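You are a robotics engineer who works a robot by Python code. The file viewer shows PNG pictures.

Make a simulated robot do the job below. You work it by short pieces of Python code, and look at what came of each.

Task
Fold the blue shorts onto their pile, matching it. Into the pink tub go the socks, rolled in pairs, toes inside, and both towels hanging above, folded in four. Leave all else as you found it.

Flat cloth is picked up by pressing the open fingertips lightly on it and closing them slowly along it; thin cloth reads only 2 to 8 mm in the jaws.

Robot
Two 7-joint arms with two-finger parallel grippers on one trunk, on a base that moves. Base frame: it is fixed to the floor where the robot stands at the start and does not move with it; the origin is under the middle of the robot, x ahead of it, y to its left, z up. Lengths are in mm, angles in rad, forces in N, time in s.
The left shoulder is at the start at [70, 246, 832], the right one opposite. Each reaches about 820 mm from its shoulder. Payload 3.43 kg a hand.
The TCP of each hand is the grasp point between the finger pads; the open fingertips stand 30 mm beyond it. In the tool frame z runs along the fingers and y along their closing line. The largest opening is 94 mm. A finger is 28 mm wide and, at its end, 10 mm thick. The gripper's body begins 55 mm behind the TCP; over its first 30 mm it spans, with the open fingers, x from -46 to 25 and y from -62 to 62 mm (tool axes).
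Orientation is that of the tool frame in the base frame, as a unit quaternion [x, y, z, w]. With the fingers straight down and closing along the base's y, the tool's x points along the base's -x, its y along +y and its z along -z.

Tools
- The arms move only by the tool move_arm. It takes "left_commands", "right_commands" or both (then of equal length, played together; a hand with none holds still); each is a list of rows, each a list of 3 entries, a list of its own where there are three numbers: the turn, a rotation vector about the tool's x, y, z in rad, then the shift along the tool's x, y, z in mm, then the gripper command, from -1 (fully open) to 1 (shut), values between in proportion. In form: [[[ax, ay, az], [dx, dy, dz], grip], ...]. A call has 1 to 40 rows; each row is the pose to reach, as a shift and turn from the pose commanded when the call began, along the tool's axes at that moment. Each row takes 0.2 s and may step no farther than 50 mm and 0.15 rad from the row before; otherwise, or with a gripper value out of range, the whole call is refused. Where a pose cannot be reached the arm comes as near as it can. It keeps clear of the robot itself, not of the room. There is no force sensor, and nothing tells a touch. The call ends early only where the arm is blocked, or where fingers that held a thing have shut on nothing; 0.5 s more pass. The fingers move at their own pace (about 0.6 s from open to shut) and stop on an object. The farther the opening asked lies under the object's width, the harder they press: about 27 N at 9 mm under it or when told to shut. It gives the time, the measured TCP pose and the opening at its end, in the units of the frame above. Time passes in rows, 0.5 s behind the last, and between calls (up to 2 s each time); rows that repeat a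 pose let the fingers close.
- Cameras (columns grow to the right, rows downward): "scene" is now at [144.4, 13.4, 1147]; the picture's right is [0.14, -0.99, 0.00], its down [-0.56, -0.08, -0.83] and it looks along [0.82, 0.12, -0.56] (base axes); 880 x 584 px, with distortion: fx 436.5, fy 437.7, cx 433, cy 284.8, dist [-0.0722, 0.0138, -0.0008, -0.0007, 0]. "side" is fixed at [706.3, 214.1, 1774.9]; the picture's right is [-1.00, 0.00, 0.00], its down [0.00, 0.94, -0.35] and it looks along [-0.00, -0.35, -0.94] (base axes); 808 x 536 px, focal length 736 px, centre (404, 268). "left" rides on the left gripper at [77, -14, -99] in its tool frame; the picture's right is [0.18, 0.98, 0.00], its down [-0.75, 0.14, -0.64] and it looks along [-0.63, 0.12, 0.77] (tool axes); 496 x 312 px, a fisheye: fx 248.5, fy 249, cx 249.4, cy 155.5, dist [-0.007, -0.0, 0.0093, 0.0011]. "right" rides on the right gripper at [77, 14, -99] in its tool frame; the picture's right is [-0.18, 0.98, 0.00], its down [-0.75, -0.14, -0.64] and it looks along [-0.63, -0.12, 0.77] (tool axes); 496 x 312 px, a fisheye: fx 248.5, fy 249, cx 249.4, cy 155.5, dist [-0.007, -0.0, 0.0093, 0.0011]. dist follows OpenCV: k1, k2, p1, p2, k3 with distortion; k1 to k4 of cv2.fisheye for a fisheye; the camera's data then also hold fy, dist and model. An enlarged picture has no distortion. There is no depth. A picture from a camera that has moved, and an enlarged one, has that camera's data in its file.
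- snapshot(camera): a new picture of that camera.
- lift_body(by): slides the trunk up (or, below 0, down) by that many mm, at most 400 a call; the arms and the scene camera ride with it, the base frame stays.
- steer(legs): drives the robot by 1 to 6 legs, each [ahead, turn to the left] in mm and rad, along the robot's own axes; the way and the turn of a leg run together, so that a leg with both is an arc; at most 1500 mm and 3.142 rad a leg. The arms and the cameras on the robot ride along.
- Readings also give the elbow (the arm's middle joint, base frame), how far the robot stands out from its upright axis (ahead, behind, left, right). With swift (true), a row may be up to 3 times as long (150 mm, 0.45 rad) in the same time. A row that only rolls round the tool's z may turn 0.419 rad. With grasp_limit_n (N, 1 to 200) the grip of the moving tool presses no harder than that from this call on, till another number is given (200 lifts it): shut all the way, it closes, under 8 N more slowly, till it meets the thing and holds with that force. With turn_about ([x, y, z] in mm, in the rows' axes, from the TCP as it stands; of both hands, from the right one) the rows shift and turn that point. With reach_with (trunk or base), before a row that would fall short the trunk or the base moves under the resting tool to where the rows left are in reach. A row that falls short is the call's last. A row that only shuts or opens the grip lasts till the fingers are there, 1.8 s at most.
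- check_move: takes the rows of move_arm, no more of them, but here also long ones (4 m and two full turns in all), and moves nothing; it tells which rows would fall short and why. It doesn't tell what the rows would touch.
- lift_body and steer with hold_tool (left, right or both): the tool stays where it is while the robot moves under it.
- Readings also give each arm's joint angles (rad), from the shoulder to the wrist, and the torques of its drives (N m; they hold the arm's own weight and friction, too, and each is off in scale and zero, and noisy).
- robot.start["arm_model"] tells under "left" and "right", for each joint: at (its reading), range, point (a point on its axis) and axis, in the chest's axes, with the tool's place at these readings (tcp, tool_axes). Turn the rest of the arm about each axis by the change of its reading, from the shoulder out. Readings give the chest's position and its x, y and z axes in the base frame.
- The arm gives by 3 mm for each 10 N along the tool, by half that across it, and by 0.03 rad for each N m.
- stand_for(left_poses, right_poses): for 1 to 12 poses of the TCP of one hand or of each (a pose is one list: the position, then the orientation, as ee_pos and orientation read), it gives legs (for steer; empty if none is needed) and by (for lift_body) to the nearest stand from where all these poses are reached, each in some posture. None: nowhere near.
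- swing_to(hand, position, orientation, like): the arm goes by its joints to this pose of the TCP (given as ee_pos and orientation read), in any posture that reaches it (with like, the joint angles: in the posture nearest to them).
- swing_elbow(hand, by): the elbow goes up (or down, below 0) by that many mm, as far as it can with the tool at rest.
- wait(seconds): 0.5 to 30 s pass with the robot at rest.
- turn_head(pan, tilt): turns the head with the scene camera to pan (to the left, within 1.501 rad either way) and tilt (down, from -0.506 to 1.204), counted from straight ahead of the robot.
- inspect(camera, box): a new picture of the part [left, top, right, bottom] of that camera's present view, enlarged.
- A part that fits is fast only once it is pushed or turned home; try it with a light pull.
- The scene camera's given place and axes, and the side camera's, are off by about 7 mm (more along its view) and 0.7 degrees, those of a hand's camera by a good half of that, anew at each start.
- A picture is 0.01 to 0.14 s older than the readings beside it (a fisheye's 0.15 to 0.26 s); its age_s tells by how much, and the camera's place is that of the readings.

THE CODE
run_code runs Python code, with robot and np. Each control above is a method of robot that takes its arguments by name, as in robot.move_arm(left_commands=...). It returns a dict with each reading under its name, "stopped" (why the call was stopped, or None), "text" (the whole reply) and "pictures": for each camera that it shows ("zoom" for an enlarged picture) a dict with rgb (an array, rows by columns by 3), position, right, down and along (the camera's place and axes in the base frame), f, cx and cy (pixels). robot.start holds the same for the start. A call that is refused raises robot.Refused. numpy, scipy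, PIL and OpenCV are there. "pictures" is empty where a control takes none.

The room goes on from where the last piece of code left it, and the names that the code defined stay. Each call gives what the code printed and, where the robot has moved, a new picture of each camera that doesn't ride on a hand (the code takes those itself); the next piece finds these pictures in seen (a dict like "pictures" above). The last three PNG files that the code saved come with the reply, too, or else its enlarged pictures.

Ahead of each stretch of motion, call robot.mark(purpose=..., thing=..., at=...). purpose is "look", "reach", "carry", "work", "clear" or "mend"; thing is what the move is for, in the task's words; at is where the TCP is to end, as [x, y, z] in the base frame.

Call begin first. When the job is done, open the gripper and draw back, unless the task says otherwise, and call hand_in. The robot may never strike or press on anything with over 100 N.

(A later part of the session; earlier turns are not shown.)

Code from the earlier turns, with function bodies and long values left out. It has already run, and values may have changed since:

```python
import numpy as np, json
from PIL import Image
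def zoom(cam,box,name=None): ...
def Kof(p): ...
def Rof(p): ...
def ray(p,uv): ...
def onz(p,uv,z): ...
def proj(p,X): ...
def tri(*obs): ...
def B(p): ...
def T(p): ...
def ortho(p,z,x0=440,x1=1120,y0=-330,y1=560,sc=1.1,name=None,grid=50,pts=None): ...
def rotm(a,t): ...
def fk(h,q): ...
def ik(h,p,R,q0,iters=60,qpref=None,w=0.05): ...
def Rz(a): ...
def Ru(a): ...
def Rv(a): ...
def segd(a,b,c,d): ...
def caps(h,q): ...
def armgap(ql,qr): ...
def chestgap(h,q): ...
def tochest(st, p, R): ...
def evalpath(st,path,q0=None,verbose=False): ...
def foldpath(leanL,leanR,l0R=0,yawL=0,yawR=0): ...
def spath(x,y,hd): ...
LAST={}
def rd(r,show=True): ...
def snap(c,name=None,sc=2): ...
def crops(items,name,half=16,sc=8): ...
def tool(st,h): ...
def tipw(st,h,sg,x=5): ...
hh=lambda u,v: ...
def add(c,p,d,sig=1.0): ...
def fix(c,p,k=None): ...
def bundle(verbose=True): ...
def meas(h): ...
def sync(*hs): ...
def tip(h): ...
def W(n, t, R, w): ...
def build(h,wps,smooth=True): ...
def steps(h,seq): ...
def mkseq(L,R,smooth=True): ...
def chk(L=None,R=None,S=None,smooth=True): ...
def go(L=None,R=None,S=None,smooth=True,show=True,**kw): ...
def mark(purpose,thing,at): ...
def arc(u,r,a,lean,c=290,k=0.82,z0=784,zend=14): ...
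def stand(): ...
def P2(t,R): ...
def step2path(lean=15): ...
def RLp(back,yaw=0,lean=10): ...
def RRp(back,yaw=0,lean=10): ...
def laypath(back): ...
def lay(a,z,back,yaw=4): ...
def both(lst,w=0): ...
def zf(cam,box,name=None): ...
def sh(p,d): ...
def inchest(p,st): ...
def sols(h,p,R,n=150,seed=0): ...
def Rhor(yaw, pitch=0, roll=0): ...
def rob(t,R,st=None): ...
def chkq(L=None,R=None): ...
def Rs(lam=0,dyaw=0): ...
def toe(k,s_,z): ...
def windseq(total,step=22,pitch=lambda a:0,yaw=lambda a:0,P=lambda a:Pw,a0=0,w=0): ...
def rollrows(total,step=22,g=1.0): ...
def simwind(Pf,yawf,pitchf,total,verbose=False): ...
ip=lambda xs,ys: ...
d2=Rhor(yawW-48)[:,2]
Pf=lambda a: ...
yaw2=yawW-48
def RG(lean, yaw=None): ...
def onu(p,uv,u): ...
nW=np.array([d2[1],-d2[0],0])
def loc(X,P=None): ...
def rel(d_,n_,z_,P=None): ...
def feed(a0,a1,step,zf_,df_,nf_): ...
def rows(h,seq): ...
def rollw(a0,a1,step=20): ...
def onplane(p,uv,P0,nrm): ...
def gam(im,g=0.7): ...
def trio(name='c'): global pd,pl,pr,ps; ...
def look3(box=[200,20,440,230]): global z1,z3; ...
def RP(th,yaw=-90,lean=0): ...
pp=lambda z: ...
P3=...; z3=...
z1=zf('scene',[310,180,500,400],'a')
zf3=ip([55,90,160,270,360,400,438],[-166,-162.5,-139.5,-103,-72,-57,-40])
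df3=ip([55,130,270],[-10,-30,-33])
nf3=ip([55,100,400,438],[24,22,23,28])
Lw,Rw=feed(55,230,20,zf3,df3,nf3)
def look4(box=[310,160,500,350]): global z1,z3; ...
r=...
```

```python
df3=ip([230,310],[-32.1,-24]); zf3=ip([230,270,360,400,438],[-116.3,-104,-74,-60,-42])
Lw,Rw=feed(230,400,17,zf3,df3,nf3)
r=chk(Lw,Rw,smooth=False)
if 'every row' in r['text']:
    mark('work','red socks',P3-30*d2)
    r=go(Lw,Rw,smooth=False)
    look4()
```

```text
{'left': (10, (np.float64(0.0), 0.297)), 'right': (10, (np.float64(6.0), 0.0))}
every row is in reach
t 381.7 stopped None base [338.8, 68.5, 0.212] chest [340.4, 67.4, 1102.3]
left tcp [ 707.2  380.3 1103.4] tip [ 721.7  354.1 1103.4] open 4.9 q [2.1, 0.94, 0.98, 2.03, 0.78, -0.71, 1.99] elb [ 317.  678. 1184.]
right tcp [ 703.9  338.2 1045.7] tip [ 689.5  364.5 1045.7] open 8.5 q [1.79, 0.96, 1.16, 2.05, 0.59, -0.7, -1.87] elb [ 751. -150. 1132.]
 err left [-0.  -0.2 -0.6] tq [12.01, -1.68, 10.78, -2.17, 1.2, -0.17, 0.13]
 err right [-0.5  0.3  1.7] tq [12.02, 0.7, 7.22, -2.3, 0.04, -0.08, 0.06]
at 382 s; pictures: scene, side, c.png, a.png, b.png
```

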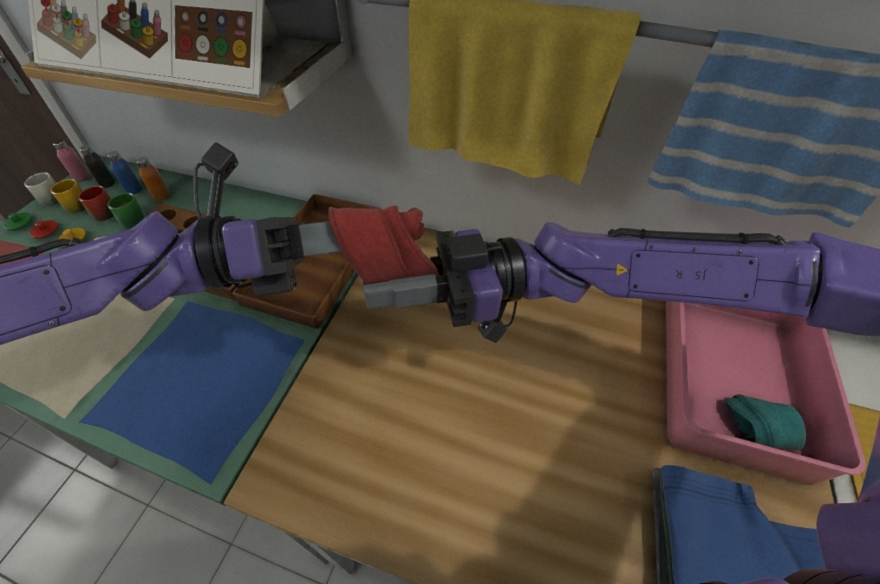

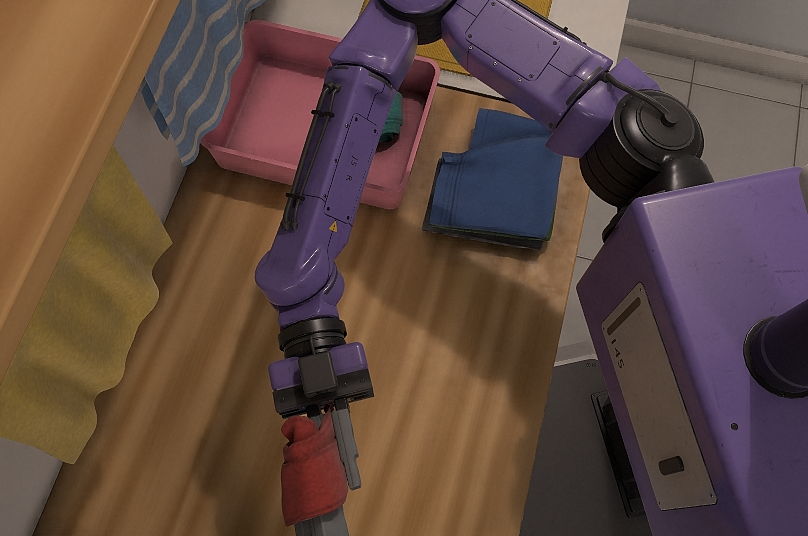

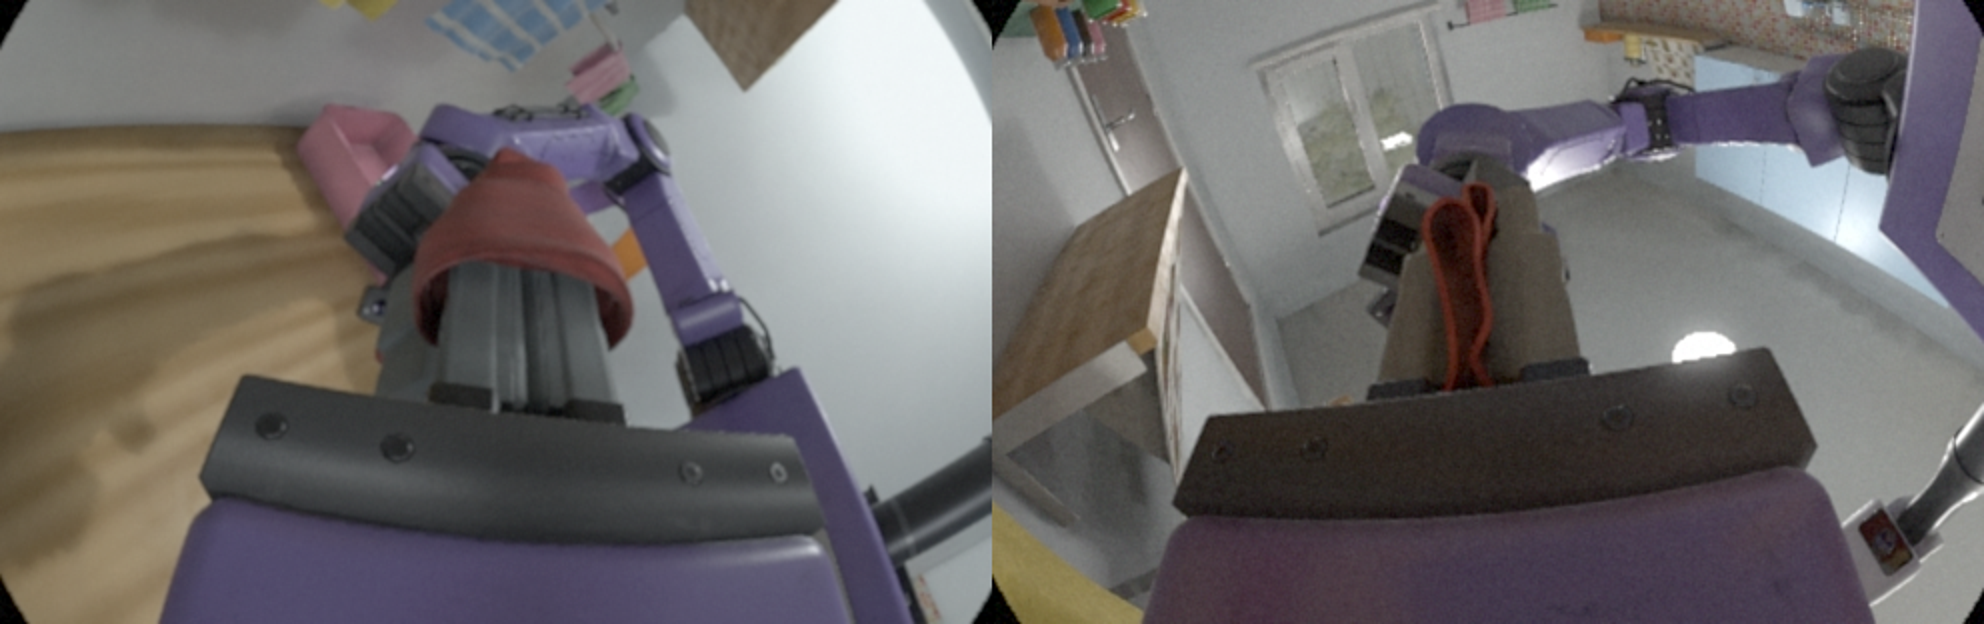

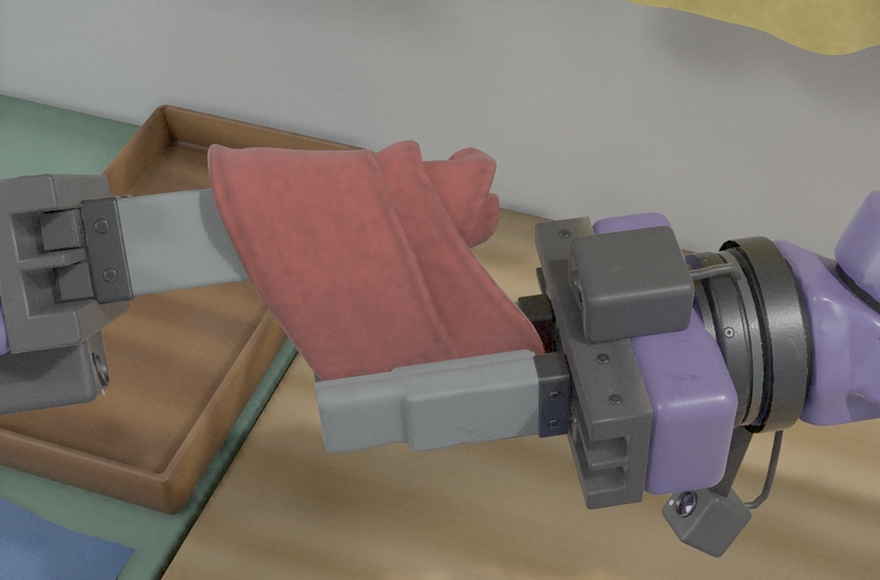

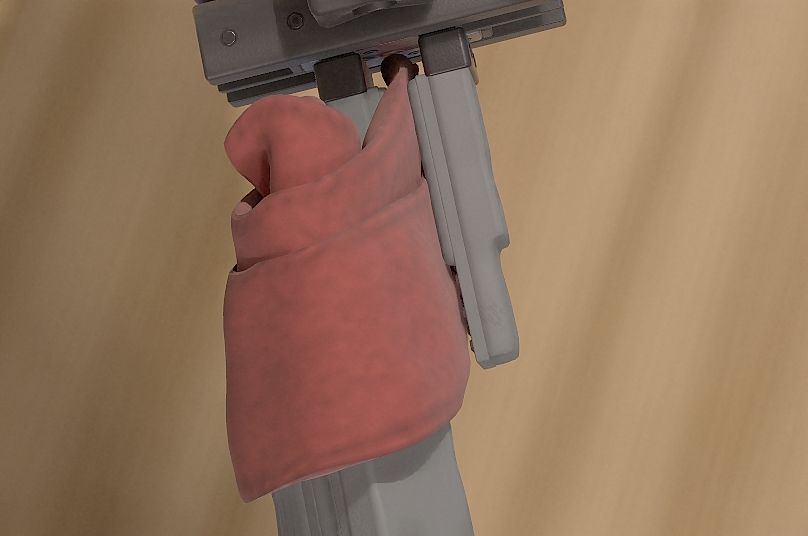

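```python
AE=450
RLE=Rhor(yaw2,0,-AE)
Lw=rollw(400,AE,10)
Rw=[W(5,rel(-22,30,-36),RG(90),0),W(1,rel(-22,32,-34),RG(90),0),W(2,rel(-22,34,-36),RG(90),18),W(2,rel(-18,31,-48),RG(89),26),W(3,rel(-8,13,-49),RG(84),88),W(5,rel(8,12,-36),RG(48),90),W(6,rel(19,8,-28),RG(6),80)]
S={'left':build('left',Lw,False),'right':build('right',Rw,False)}
n=max(len(v) for v in S.values())
for h in S: S[h]+=[S[h][-1]]*(n-len(S[h]))
r=chk(S=S)
if 'every row' in r['text']:
    mark('work','red socks',rel(22,8,2))
    r=go(S=S)
    trio()
    z1=zf('scene',[310,160,500,350],'a');Image.fromarray(gam(z1['rgb'],0.55)).save('a.png')
    z2=zf('right',[120,40,380,240],'b');Image.fromarray(gam(z2['rgb'],0.55)).resize((992,992)).save('b.png')
```

```text
{'left': (24, (np.float64(0.0), 0.175)), 'right': (24, (np.float64(6.9), 0.126))}
every row is in reach
t 387.2 stopped None base [338.8, 68.5, 0.212] chest [340.4, 67.1, 1101.7]
left tcp [ 707.3  379.8 1104. ] tip [ 721.8  353.6 1104. ] open 5.1 q [2.23, 0.88, 0.83, 2.04, 0.96, -0.78, 2.76] elb [ 321.  668. 1209.]
right tcp [ 725.1  330.8 1106.7] tip [ 723.6  333.5 1076.9] open 80.0 q [2.78, 0.09, 0.66, 1.64, 0.2, -1.44, -0.52] elb [ 598.   14. 1365.]
 err left [ 0.1 -0.6  0. ] tq [11.45, -2.61, 8.82, -2.41, 0.58, -0.14, 0.03]
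 err right [-0.2 -0.2  0.9] tq [12.51, 3.93, 2.52, -9.5, -0.07, 0.01, 0.09]
at 387 s; pictures: scene, side, c.png, a.png, b.png
```

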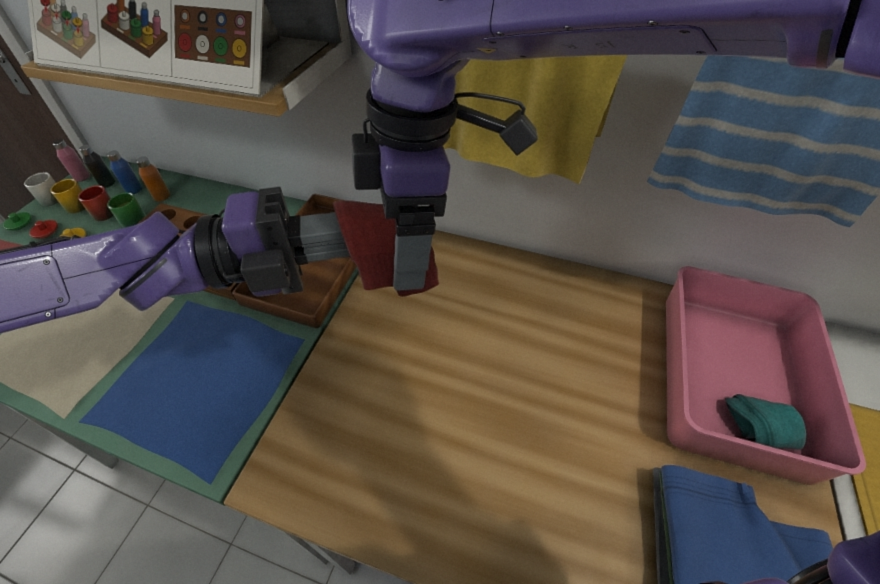

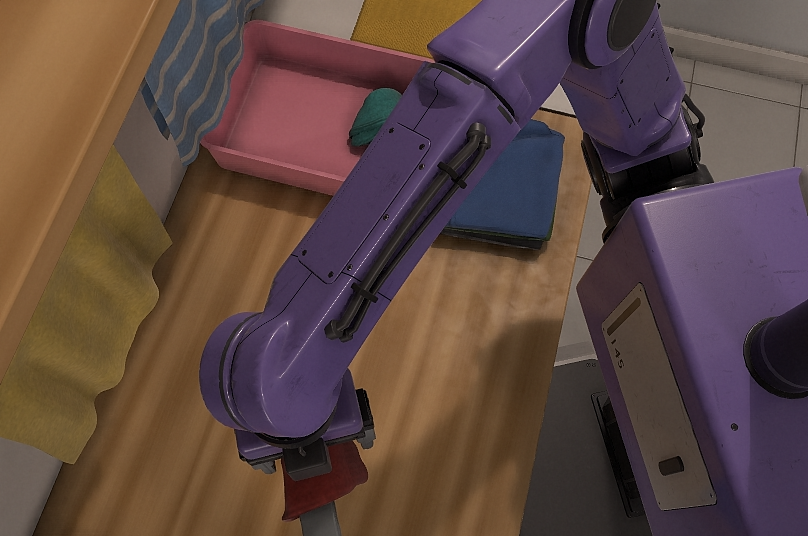

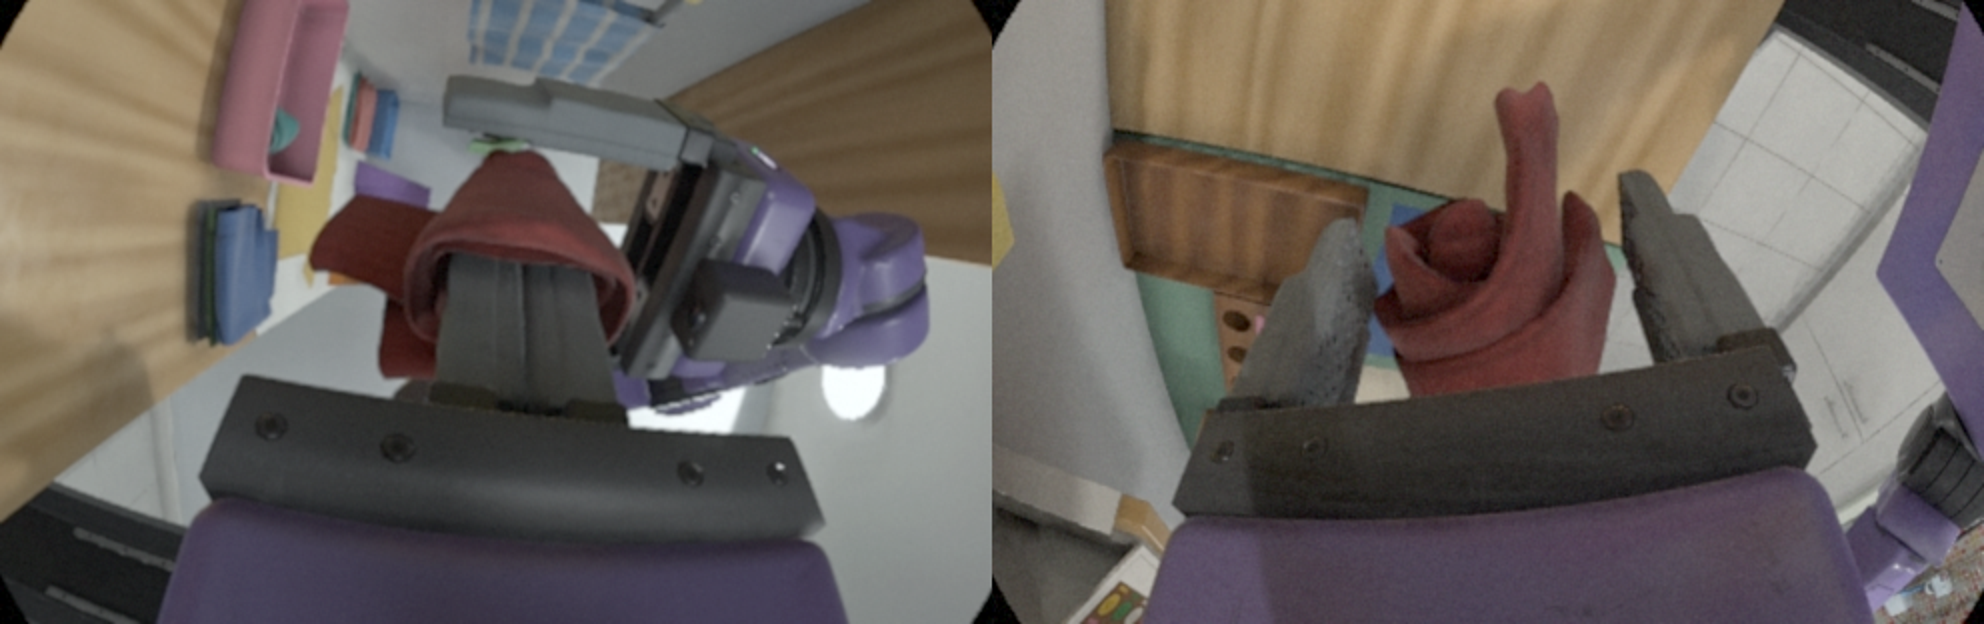

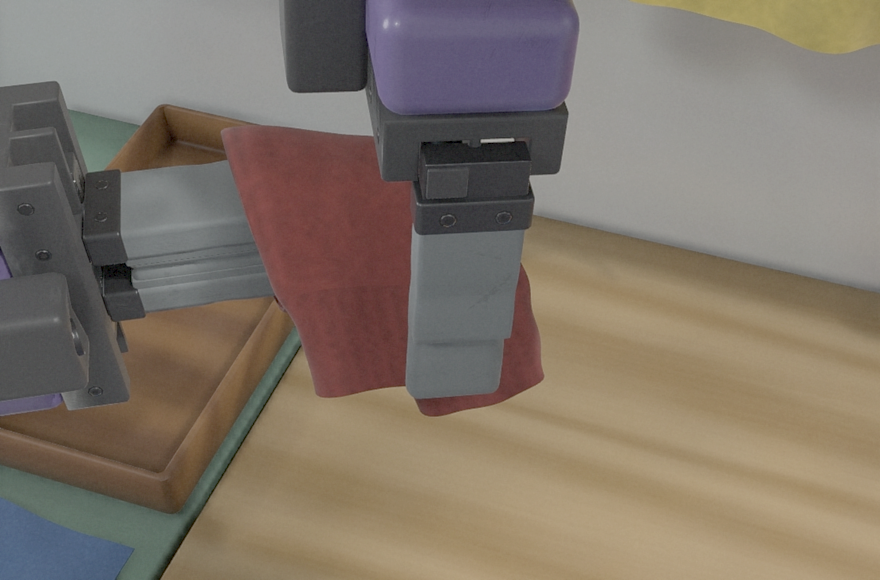

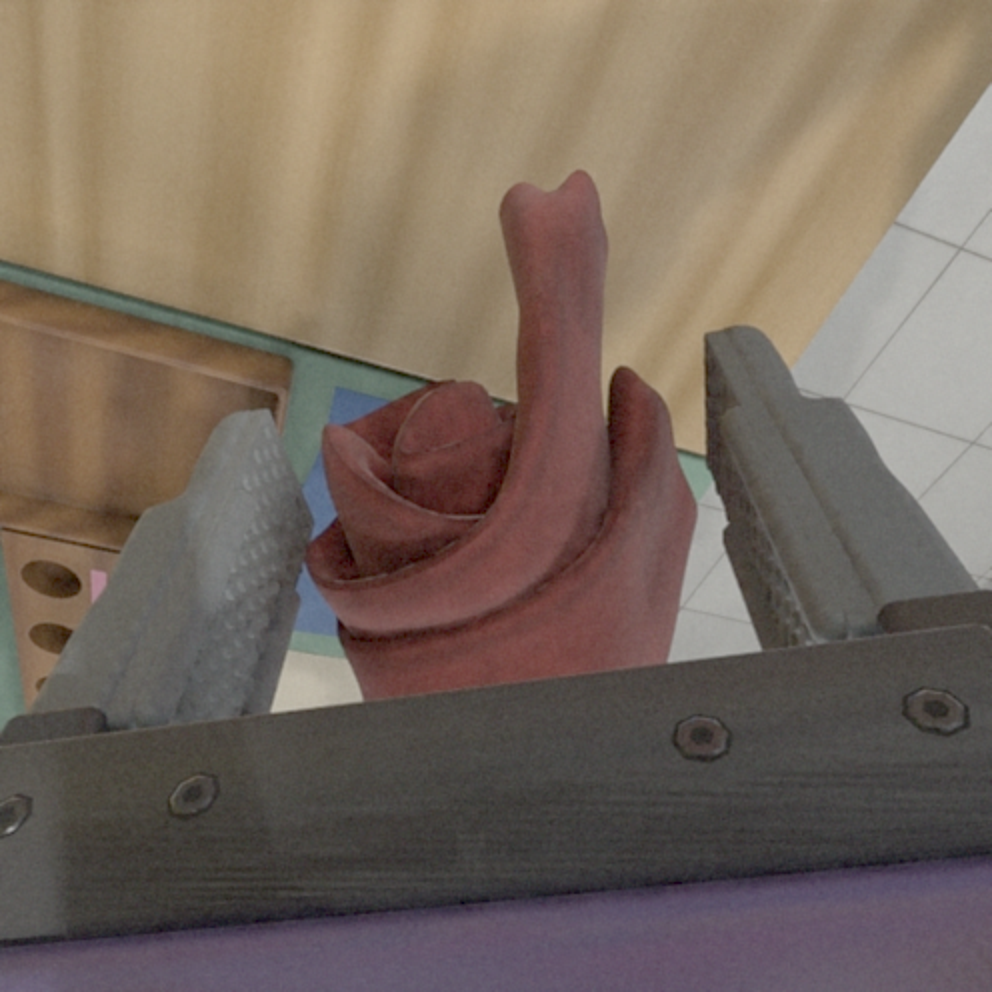

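```python
AE=428;RLE=Rhor(yaw2,0,-AE)
Lw=rollw(450,AE,11)
Rw=[W(2,rel(17,6,-24),RG(5),70),W(5,rel(16.5,3,-24),RG(5),20),W(1,rel(16.5,3,-24),RG(5),0)]
mark('reach','red socks',rel(19,3,6))
r=go(Lw,Rw,smooth=False)
z1=zf('scene',[310,160,500,350],'a');Image.fromarray(gam(z1['rgb'],0.55)).save('a.png')
if 6<r['right_opening']<24:
    Lw=[W(1,P3,RLE,14),W(10,P3,RLE,14)]
    Rw=[W(2,rel(16.5,3,-24),RG(5),0),W(6,rel(58,3,-24),RG(5),0),W(3,rel(100,3,-26),RG(5),0)]
    mark('carry','red socks',rel(103,3,4))
    r=go(Lw,Rw,smooth=False)
trio()
z1=zf('scene',[380,170,570,350],'b');Image.fromarray(gam(z1['rgb'],0.55)).save('b.png')
```

```text
t 390.5 stopped None base [338.8, 68.5, 0.212] chest [340.4, 67.5, 1101.7]
left tcp [ 708.3  383.3 1104.4] tip [ 723.   357.2 1104.5] open 5.2 q [2.18, 0.91, 0.89, 2.03, 0.89, -0.75, 2.41] elb [ 318.  672. 1199.]
right tcp [ 727.2  334.7 1109.6] tip [ 725.9  336.8 1079.7] open 16.6 q [2.77, 0.06, 0.67, 1.6, 0.21, -1.48, -0.5] elb [ 599.   22. 1364.]
 err left [1.1 2.8 0.4] tq [11.38, -4.77, 9.9, 0.86, 0.36, -1.05, 0.12]
 err right [-1.1 -1.3 -0.3] tq [12.74, 4.24, 3.02, -10.86, -0.17, 1.08, 0.05]
t 393.3 stopped None base [338.8, 68.5, 0.212] chest [340.4, 67.1, 1101.7]
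left tcp [ 707.2  380.5 1104.6] tip [ 721.8  354.3 1104.6] open 14.2 q [2.18, 0.91, 0.88, 2.03, 0.89, -0.75, 2.43] elb [ 319.  673. 1200.]
right tcp [ 768.6  262.3 1108.5] tip [ 767.4  264.6 1078.6] open 13.1 q [2.84, 0.24, 0.55, 1.73, 0.12, -1.47, -0.6] elb [ 608.  -35. 1366.]
 err left [0.  0.1 0.6] tq [10.95, -2.88, 8.93, -2.31, 0.52, -0.08, -0.05]
 err right [ 0.  -0.6  0.6] tq [11.83, 2.29, 2.97, -9.01, -0.11, -0.06, 0.02]
at 393 s; pictures: scene, side, a.png, c.png, b.png
```

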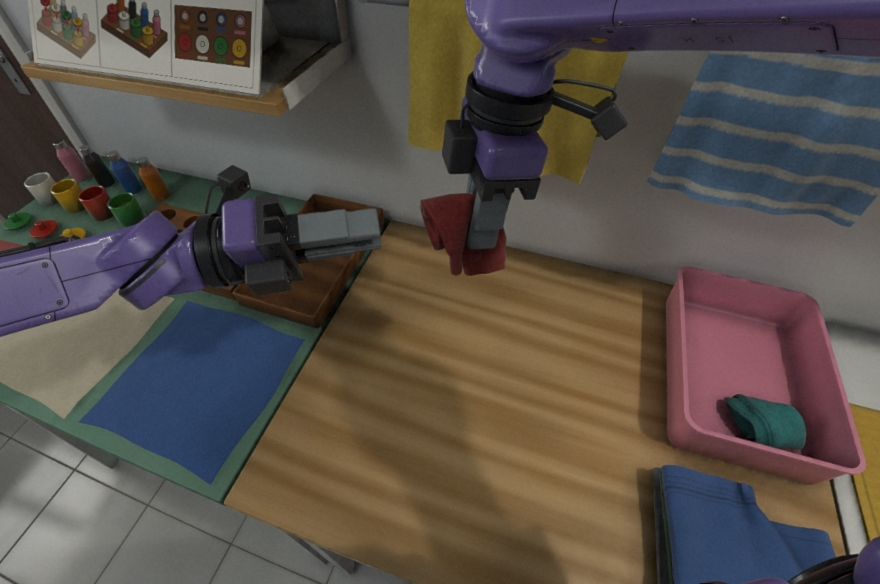

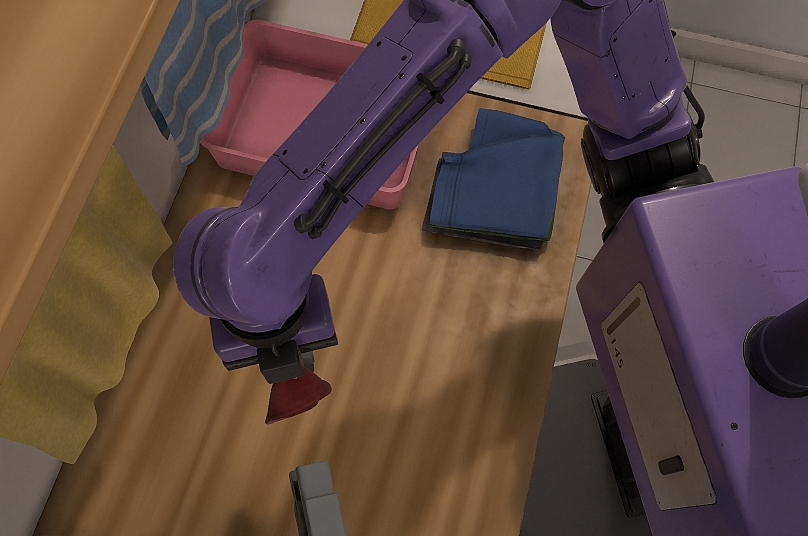

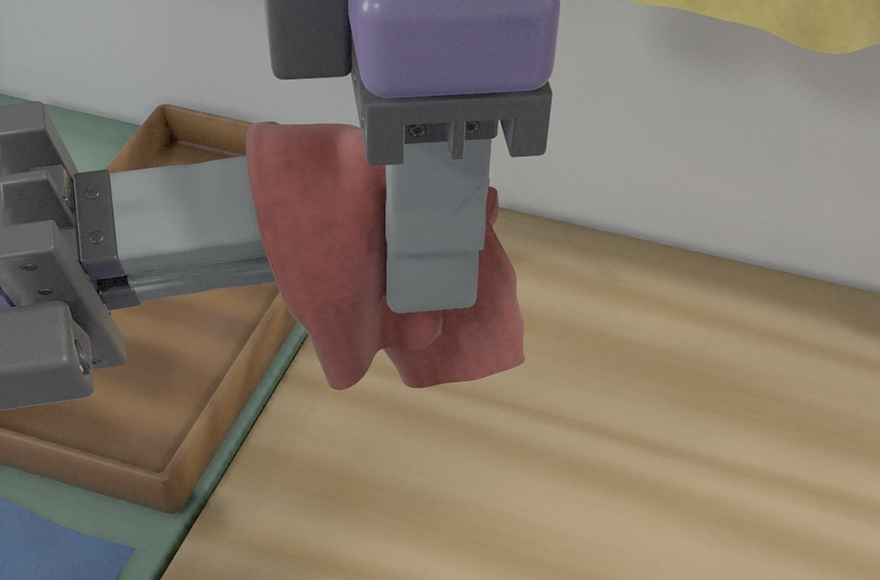

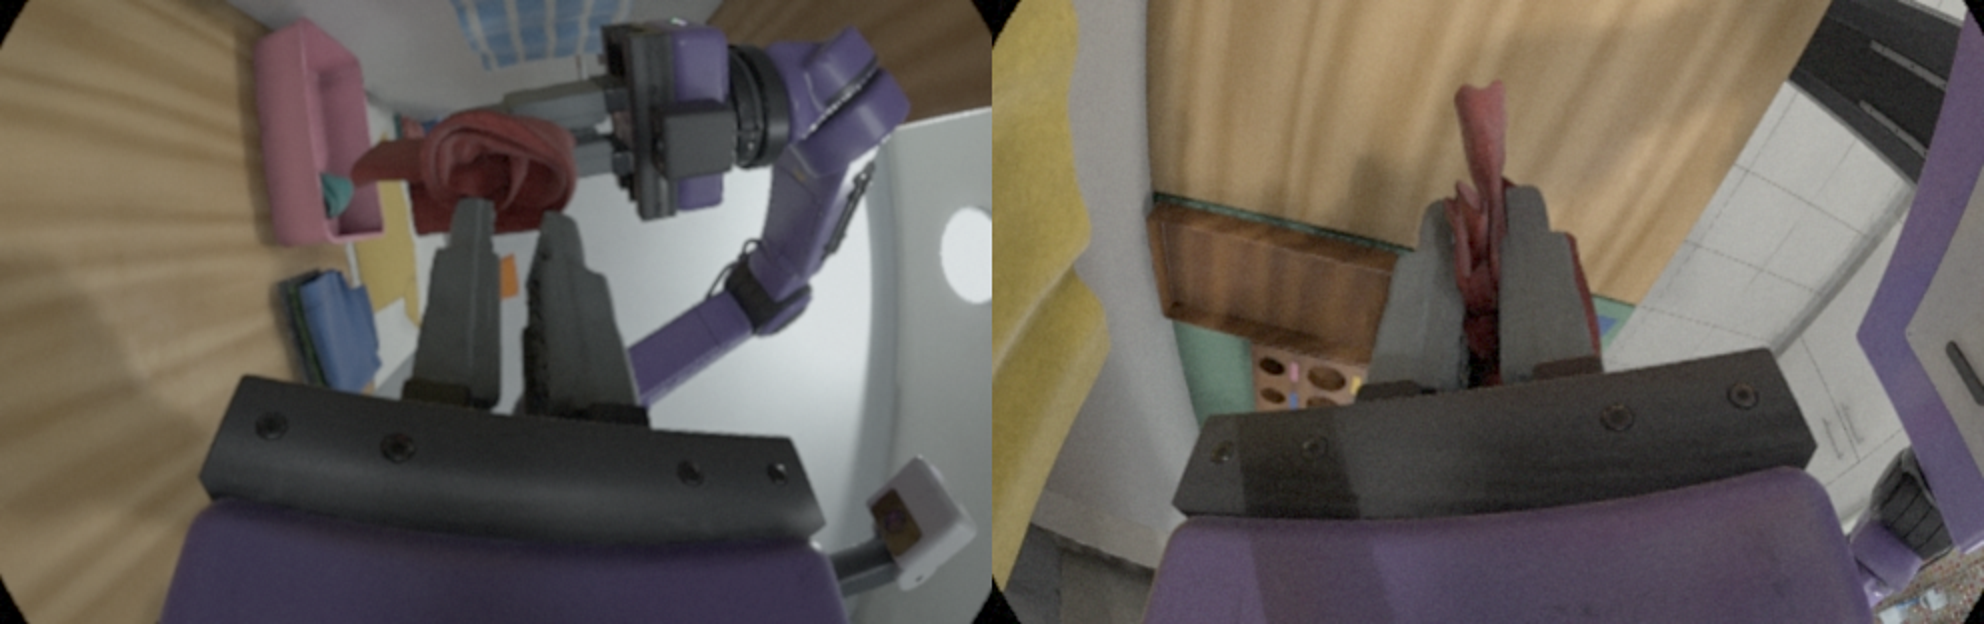

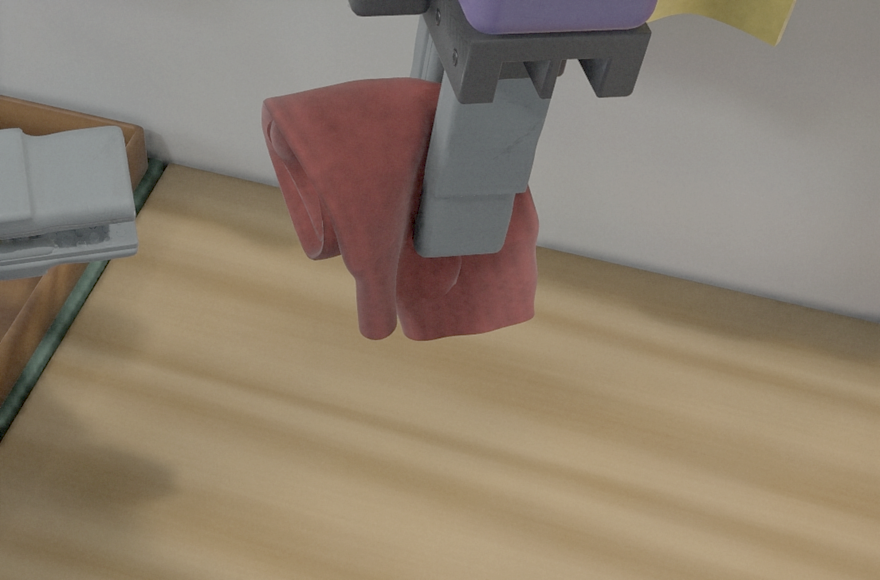

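```python
z4=zf('left',[165,40,305,140],'a');Image.fromarray(gam(z4['rgb'],0.55)).resize((992,992)).save('a.png')
z3=zf('side',[240,340,360,440],'c');Image.fromarray(gam(z3['rgb'],0.55)).save('c.png')
t0=tip('right')
print([loc(x,t0) for x in onplane(z1,np.array([[265,102.],[535,315],[420,338],[318,258]]),t0,nW)])
print([loc(x,t0) for x in onplane(z1,np.array([[378,338.]]),t0+nW*28,nW)])
psf=fix('scene',snap('scene'))
ortho(psf,812,x0=730,x1=900,y0=-280,y1=-20,sc=3.5,name='b.png'[:-4],grid=20)
```

```text
[array([-58.6,   0. ,  57.4]), array([ 37. ,   0. , -52.6]), array([ -5.2,   0. , -56.1]), array([-42.6,  -0. ,  -9.1])]
[array([-28.3,  28. , -20.8])]
at 393 s; pictures: a.png, c.png, b.png
```

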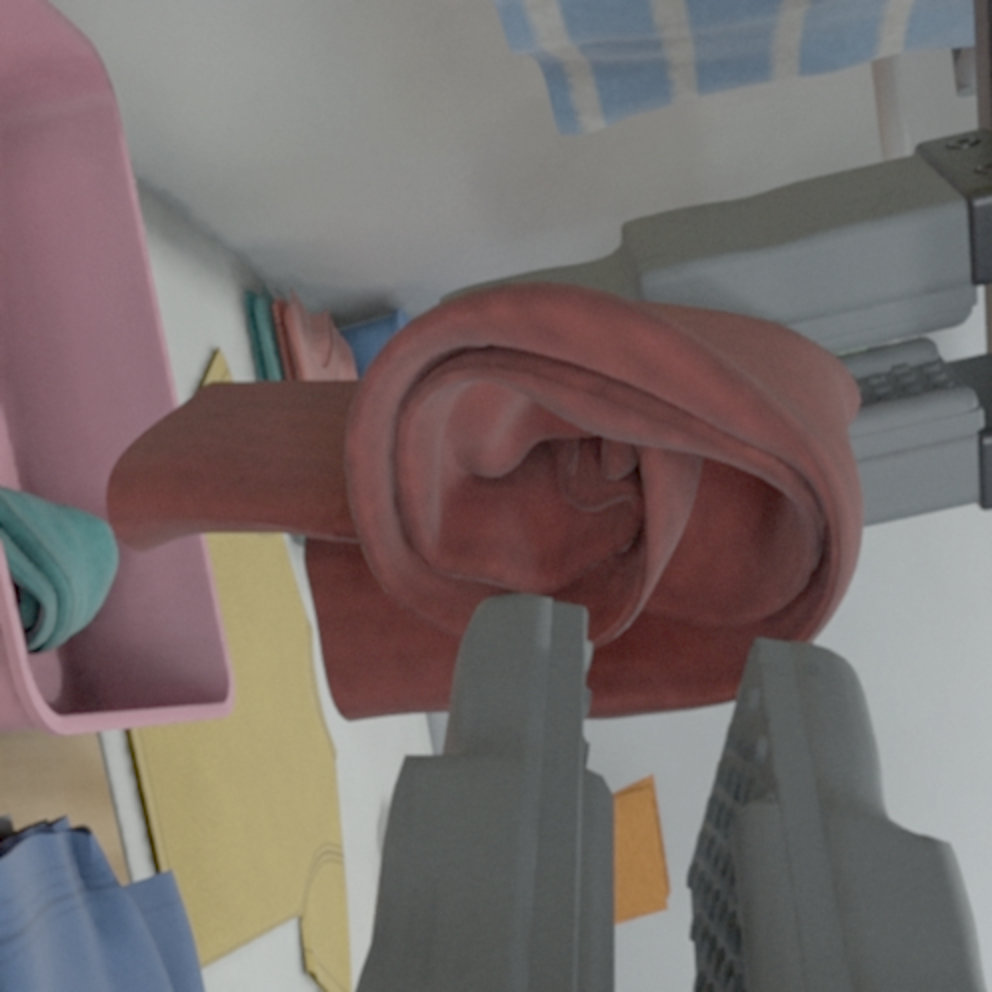

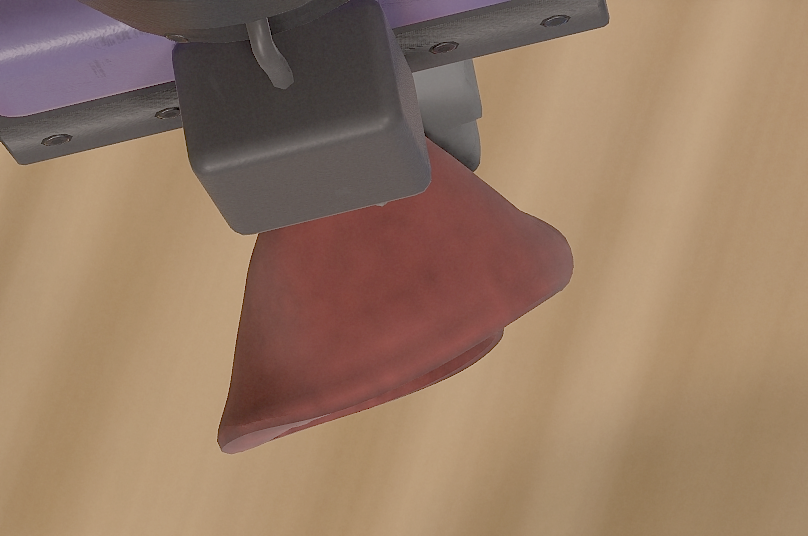

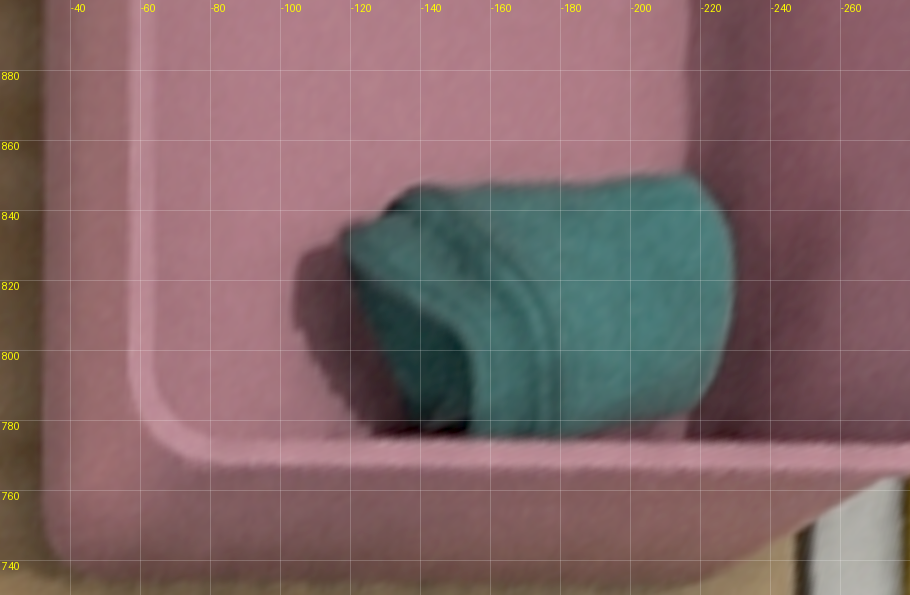

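```python
RwA=[W(9,[815,60,985],RP(3,-120),0),W(7,[878,-140,905],RP(8,-175),0),W(2,[886,-158,856],RP(10,-180),0)]
RwB=[W(3,[886,-138,824],RP(10,-180),0),W(3,[880,-102,803],RP(5,-180),0),W(3,[840,-89,799],RP(-3,-180),0),W(4,[797,-88,798],RP(-10,-180),0)]
P4=rel(-25,0,0)
Lw=[W(2,P4,RLE,30)]+[W(1,P4,Rhor(yaw2,0,-a),40) for a in np.linspace(AE,120,15)[1:]]
S={'left':build('left',Lw,False),'right':build('right',RwA+RwB,True)}
n=max(len(v) for v in S.values())
for h in S: S[h]+=[S[h][-1]]*(n-len(S[h]))
r=chk(S=S)
q0={h:np.array(LAST[h+'_joint angles']) for h in ('left','right')}
print(evalpath(stand(),[{'right':(p,R)} for p,R,w in S['right'][::3]],q0=q0,verbose=True))
```

```text
{'left': (31, (np.float64(12.5), 0.384)), 'right': (31, (np.float64(36.4), 0.138))}
every row is in reach
right [ 772.  243. 1098.] [2.87, 0.28, 0.51, 1.8, 0.08, -1.43, -0.52] 0.0 elbow [ 605.  -48. 1367.]
right [ 784.  179. 1068.] [2.92, 0.46, 0.43, 1.98, -0.14, -1.37, -0.17] 0.0 elbow [ 613. -102. 1355.]
right [ 801.  110. 1037.] [2.93, 0.77, 0.39, 2.1, -0.44, -1.49, 0.3] 0.0 elbow [ 637. -177. 1306.]
right [ 821.   33. 1005.] [2.91, 1.24, 0.42, 2.16, -0.67, -1.88, 0.85] 0.2 elbow [ 653. -254. 1197.]
right [852. -65. 975.] [2.84, 1.72, 0.56, 2.1, -0.7, -2.47, 1.37] 0.2 elbow [ 630. -286. 1067.]
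right [ 878. -136.  935.] [2.73, 1.87, 0.65, 1.96, -0.86, -2.53, 1.56] 0.1 elbow [ 608. -290. 1030.]
right [ 886. -150.  872.] [2.73, 1.92, 0.5, 1.91, -1.14, -2.32, 1.45] 0.1 elbow [ 601. -288. 1013.]
right [ 885. -122.  845.] [2.75, 1.86, 0.37, 1.91, -1.22, -2.12, 1.41] 0.1 elbow [ 610. -287. 1025.]
right [871. -95. 831.] [2.69, 1.89, 0.39, 1.97, -1.23, -2.0, 1.39] 0.1 elbow [ 602. -289. 1018.]
right [828. -91. 828.] [2.5, 2.09, 0.62, 2.12, -1.22, -2.03, 1.36] 0.0 elbow [ 551. -294.  984.]
right [797. -93. 828.] [2.38, 2.23, 0.75, 2.21, -1.2, -2.01, 1.3] 0.0 elbow [ 510. -294.  970.]
(np.float64(0.2), 1000000000, 138, np.float64(0.04))
at 393 s; pictures: scene, side
```

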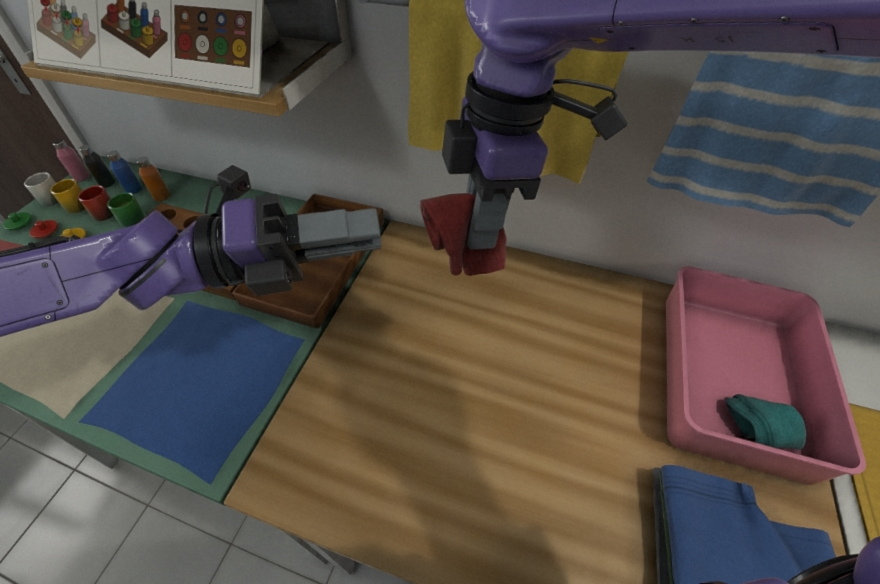

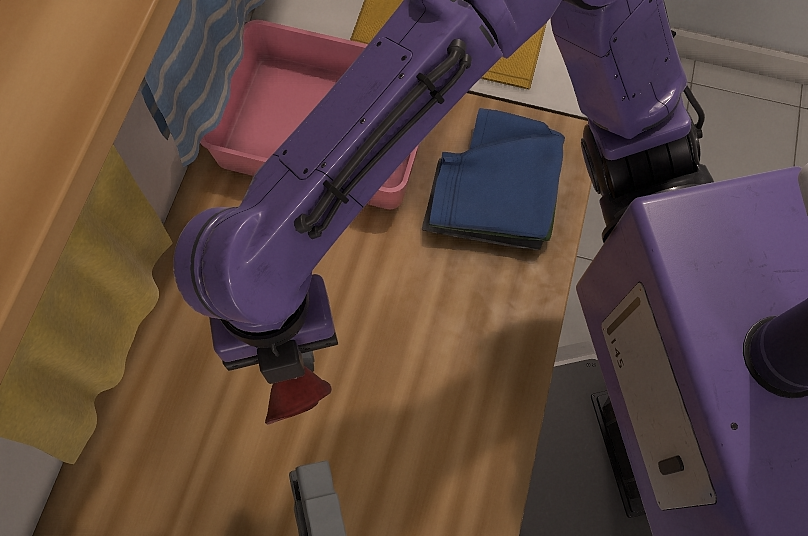

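```python
mark('carry','red socks',[797,-93,828])
r=go(S=S)
trio()
z1=zf('scene',[650,330,830,480],'a');Image.fromarray(gam(z1['rgb'],0.55)).save('a.png')
z3=zf('side',[300,80,450,215],'b');Image.fromarray(gam(z3['rgb'],0.55)).save('b.png')
```

```text
t 400.1 stopped None base [338.8, 68.5, 0.212] chest [340.2, 67.3, 1101.8]
left tcp [ 695.3  401.9 1103.8] tip [ 709.8  375.6 1104. ] open 40.2 q [1.23, 1.07, 1.95, 2.04, -0.12, -0.72, -2.19] elb [ 295.  690. 1058.]
right tcp [797.3 -94.1 828.7] tip [797.3 -89.1 799.1] open 12.3 q [2.41, 2.25, 0.74, 2.21, -1.2, -2.05, 1.31] elb [ 509. -291.  964.]
 err left [ 0.2 -0.5 -0.2] tq [11.13, 1.39, 9.39, 1.14, 0.49, 0.58, 0.02]
 err right [ 0.3 -0.9  1.2] tq [2.52, -6.45, 7.09, 2.04, 0.21, 0.13, 0.12]
at 401 s; pictures: scene, side, c.png, a.png, b.png
```

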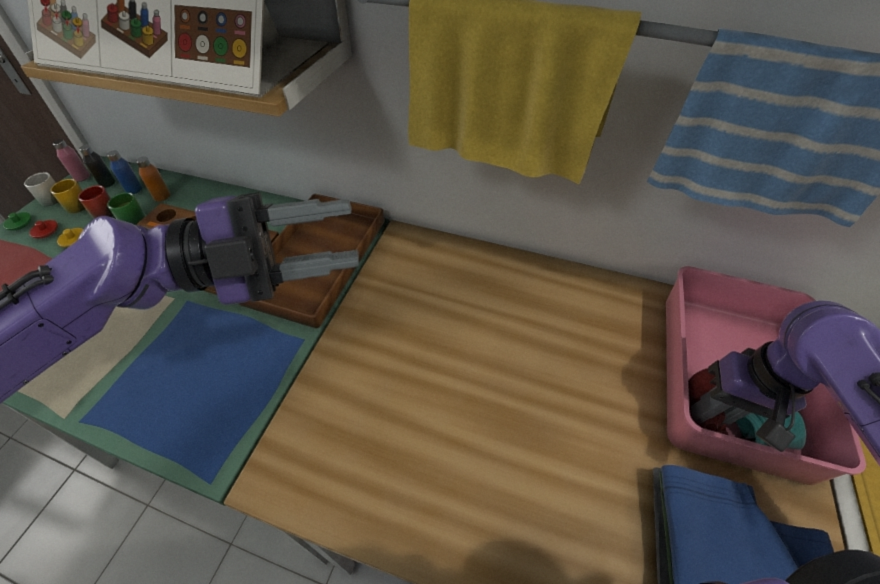

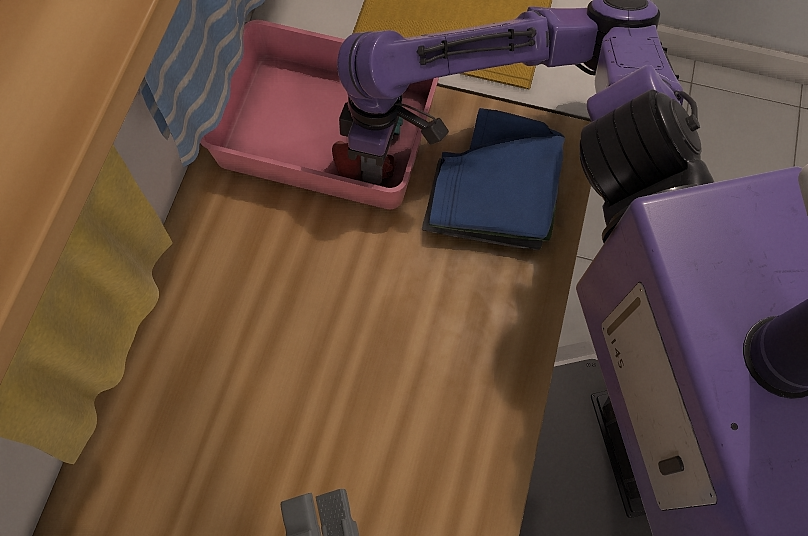

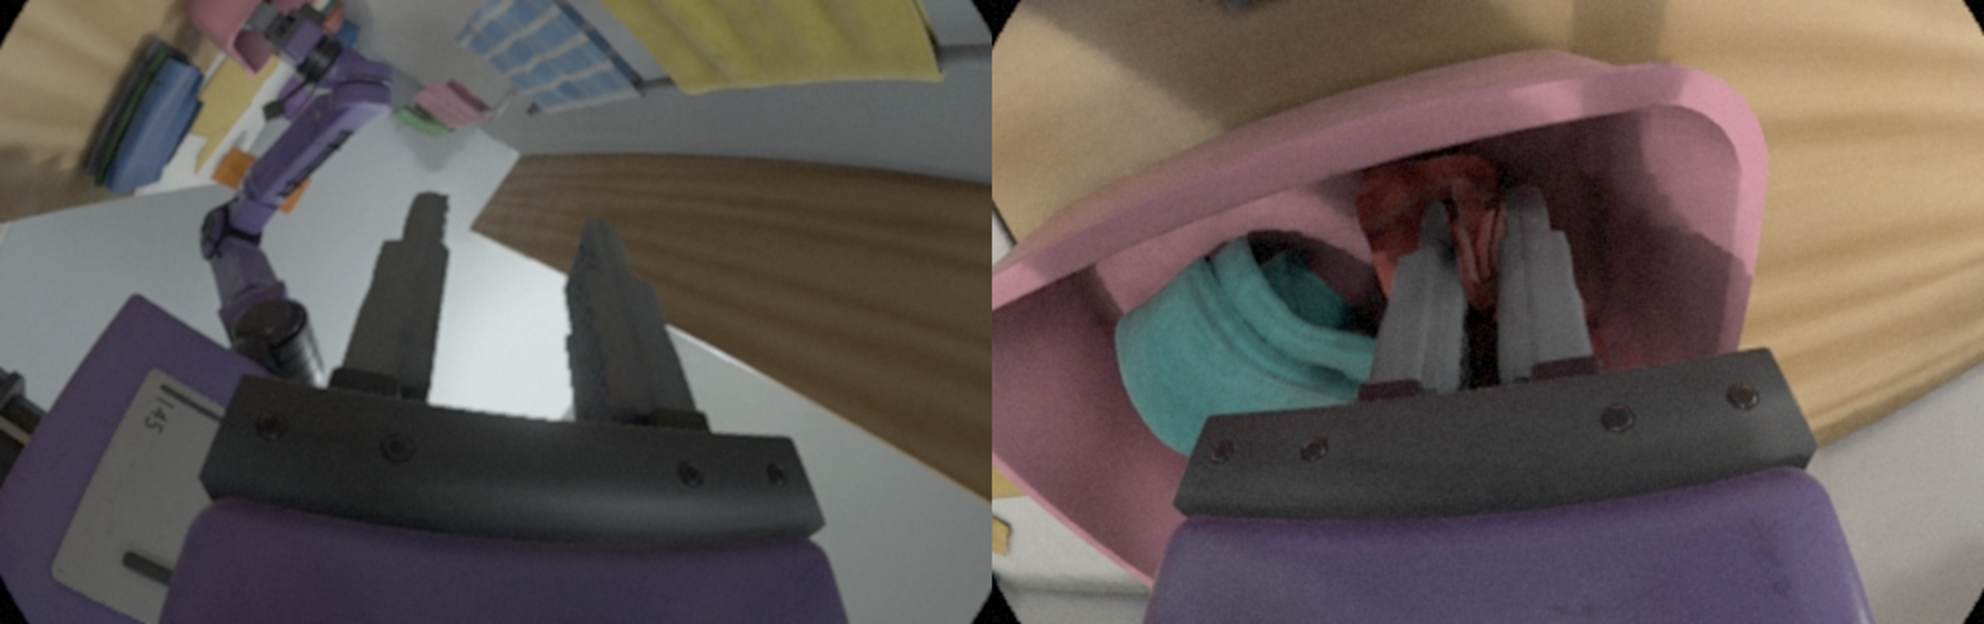

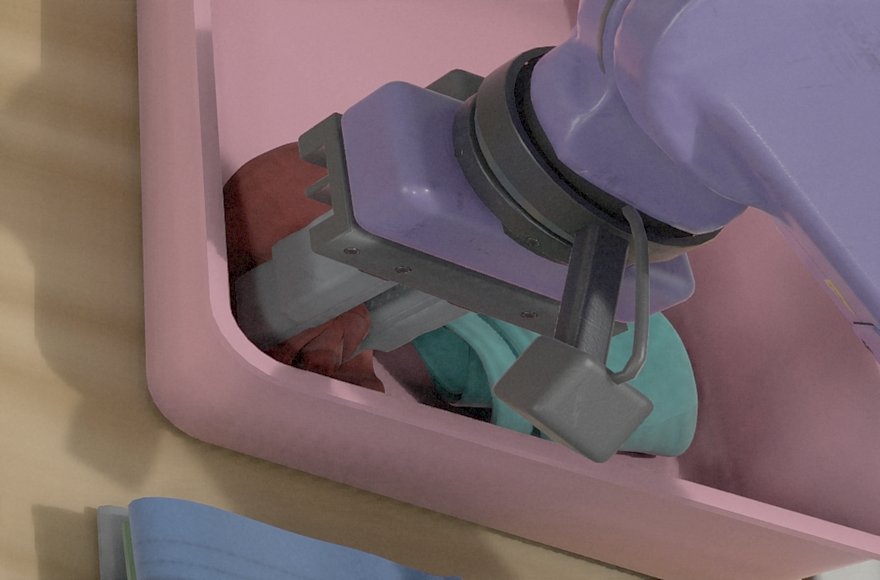

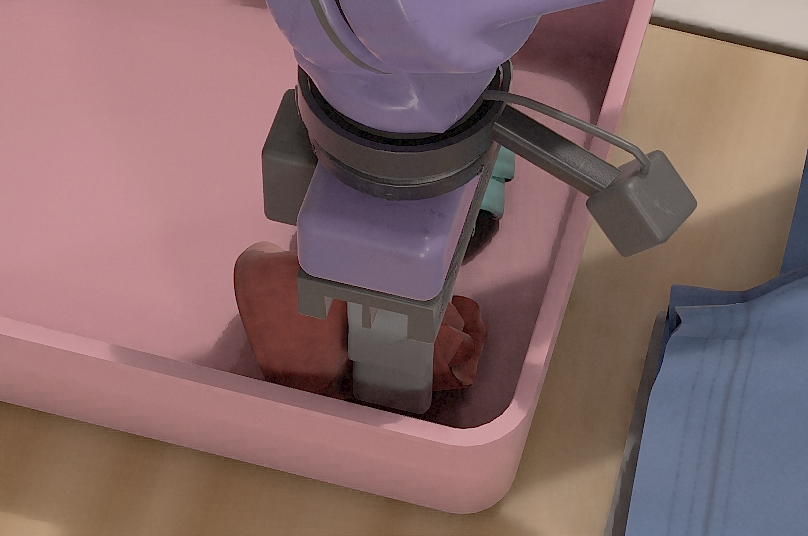

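```python
Rr=RP(-10,-180);ax=-Rr[:,2];p0=np.array([797,-88,798.])
Rw=[W(3,p0+[0,0,2],Rr,33),W(2,p0+ax*10+[0,-1,2],Rr,44),W(4,p0+ax*72+[0,0,2],RP(-8,-180),52),W(4,[800,-70,935],RP(0,-160),50)]
r=chk(None,Rw)
if 'every row' in r['text']:
    mark('clear','red socks',[800,-70,965])
    r=go(None,Rw)
    trio()
    z1=zf('scene',[660,350,820,470],'a');Image.fromarray(gam(z1['rgb'],0.5)).save('a.png')
    z2=zf('right',[130,10,330,160],'b');Image.fromarray(gam(z2['rgb'],0.5)).resize((992,992)).save('b.png')
```

```text
{'right': (13, (np.float64(20.8), 0.094))}
every row is in reach
t 404.2 stopped None base [338.8, 68.5, 0.212] chest [340.4, 67.4, 1102.0]
left tcp [ 695.5  402.1 1103.8] tip [ 709.9  375.8 1104. ] open 40.2 q [1.23, 1.07, 1.95, 2.04, -0.12, -0.72, -2.19] elb [ 295.  690. 1058.]
right tcp [800.4 -70.3 965.9] tip [800.3 -70.2 935.9] open 49.1 q [2.25, 1.86, 1.15, 2.26, -0.66, -2.38, 1.46] elb [ 582. -307. 1058.]
 err right [ 0.4 -0.3  0.9] tq [5.33, -6.44, 6.93, -1.36, -0.14, 0.09, 0.09]
at 404 s; pictures: scene, side, c.png, a.png, b.png
```

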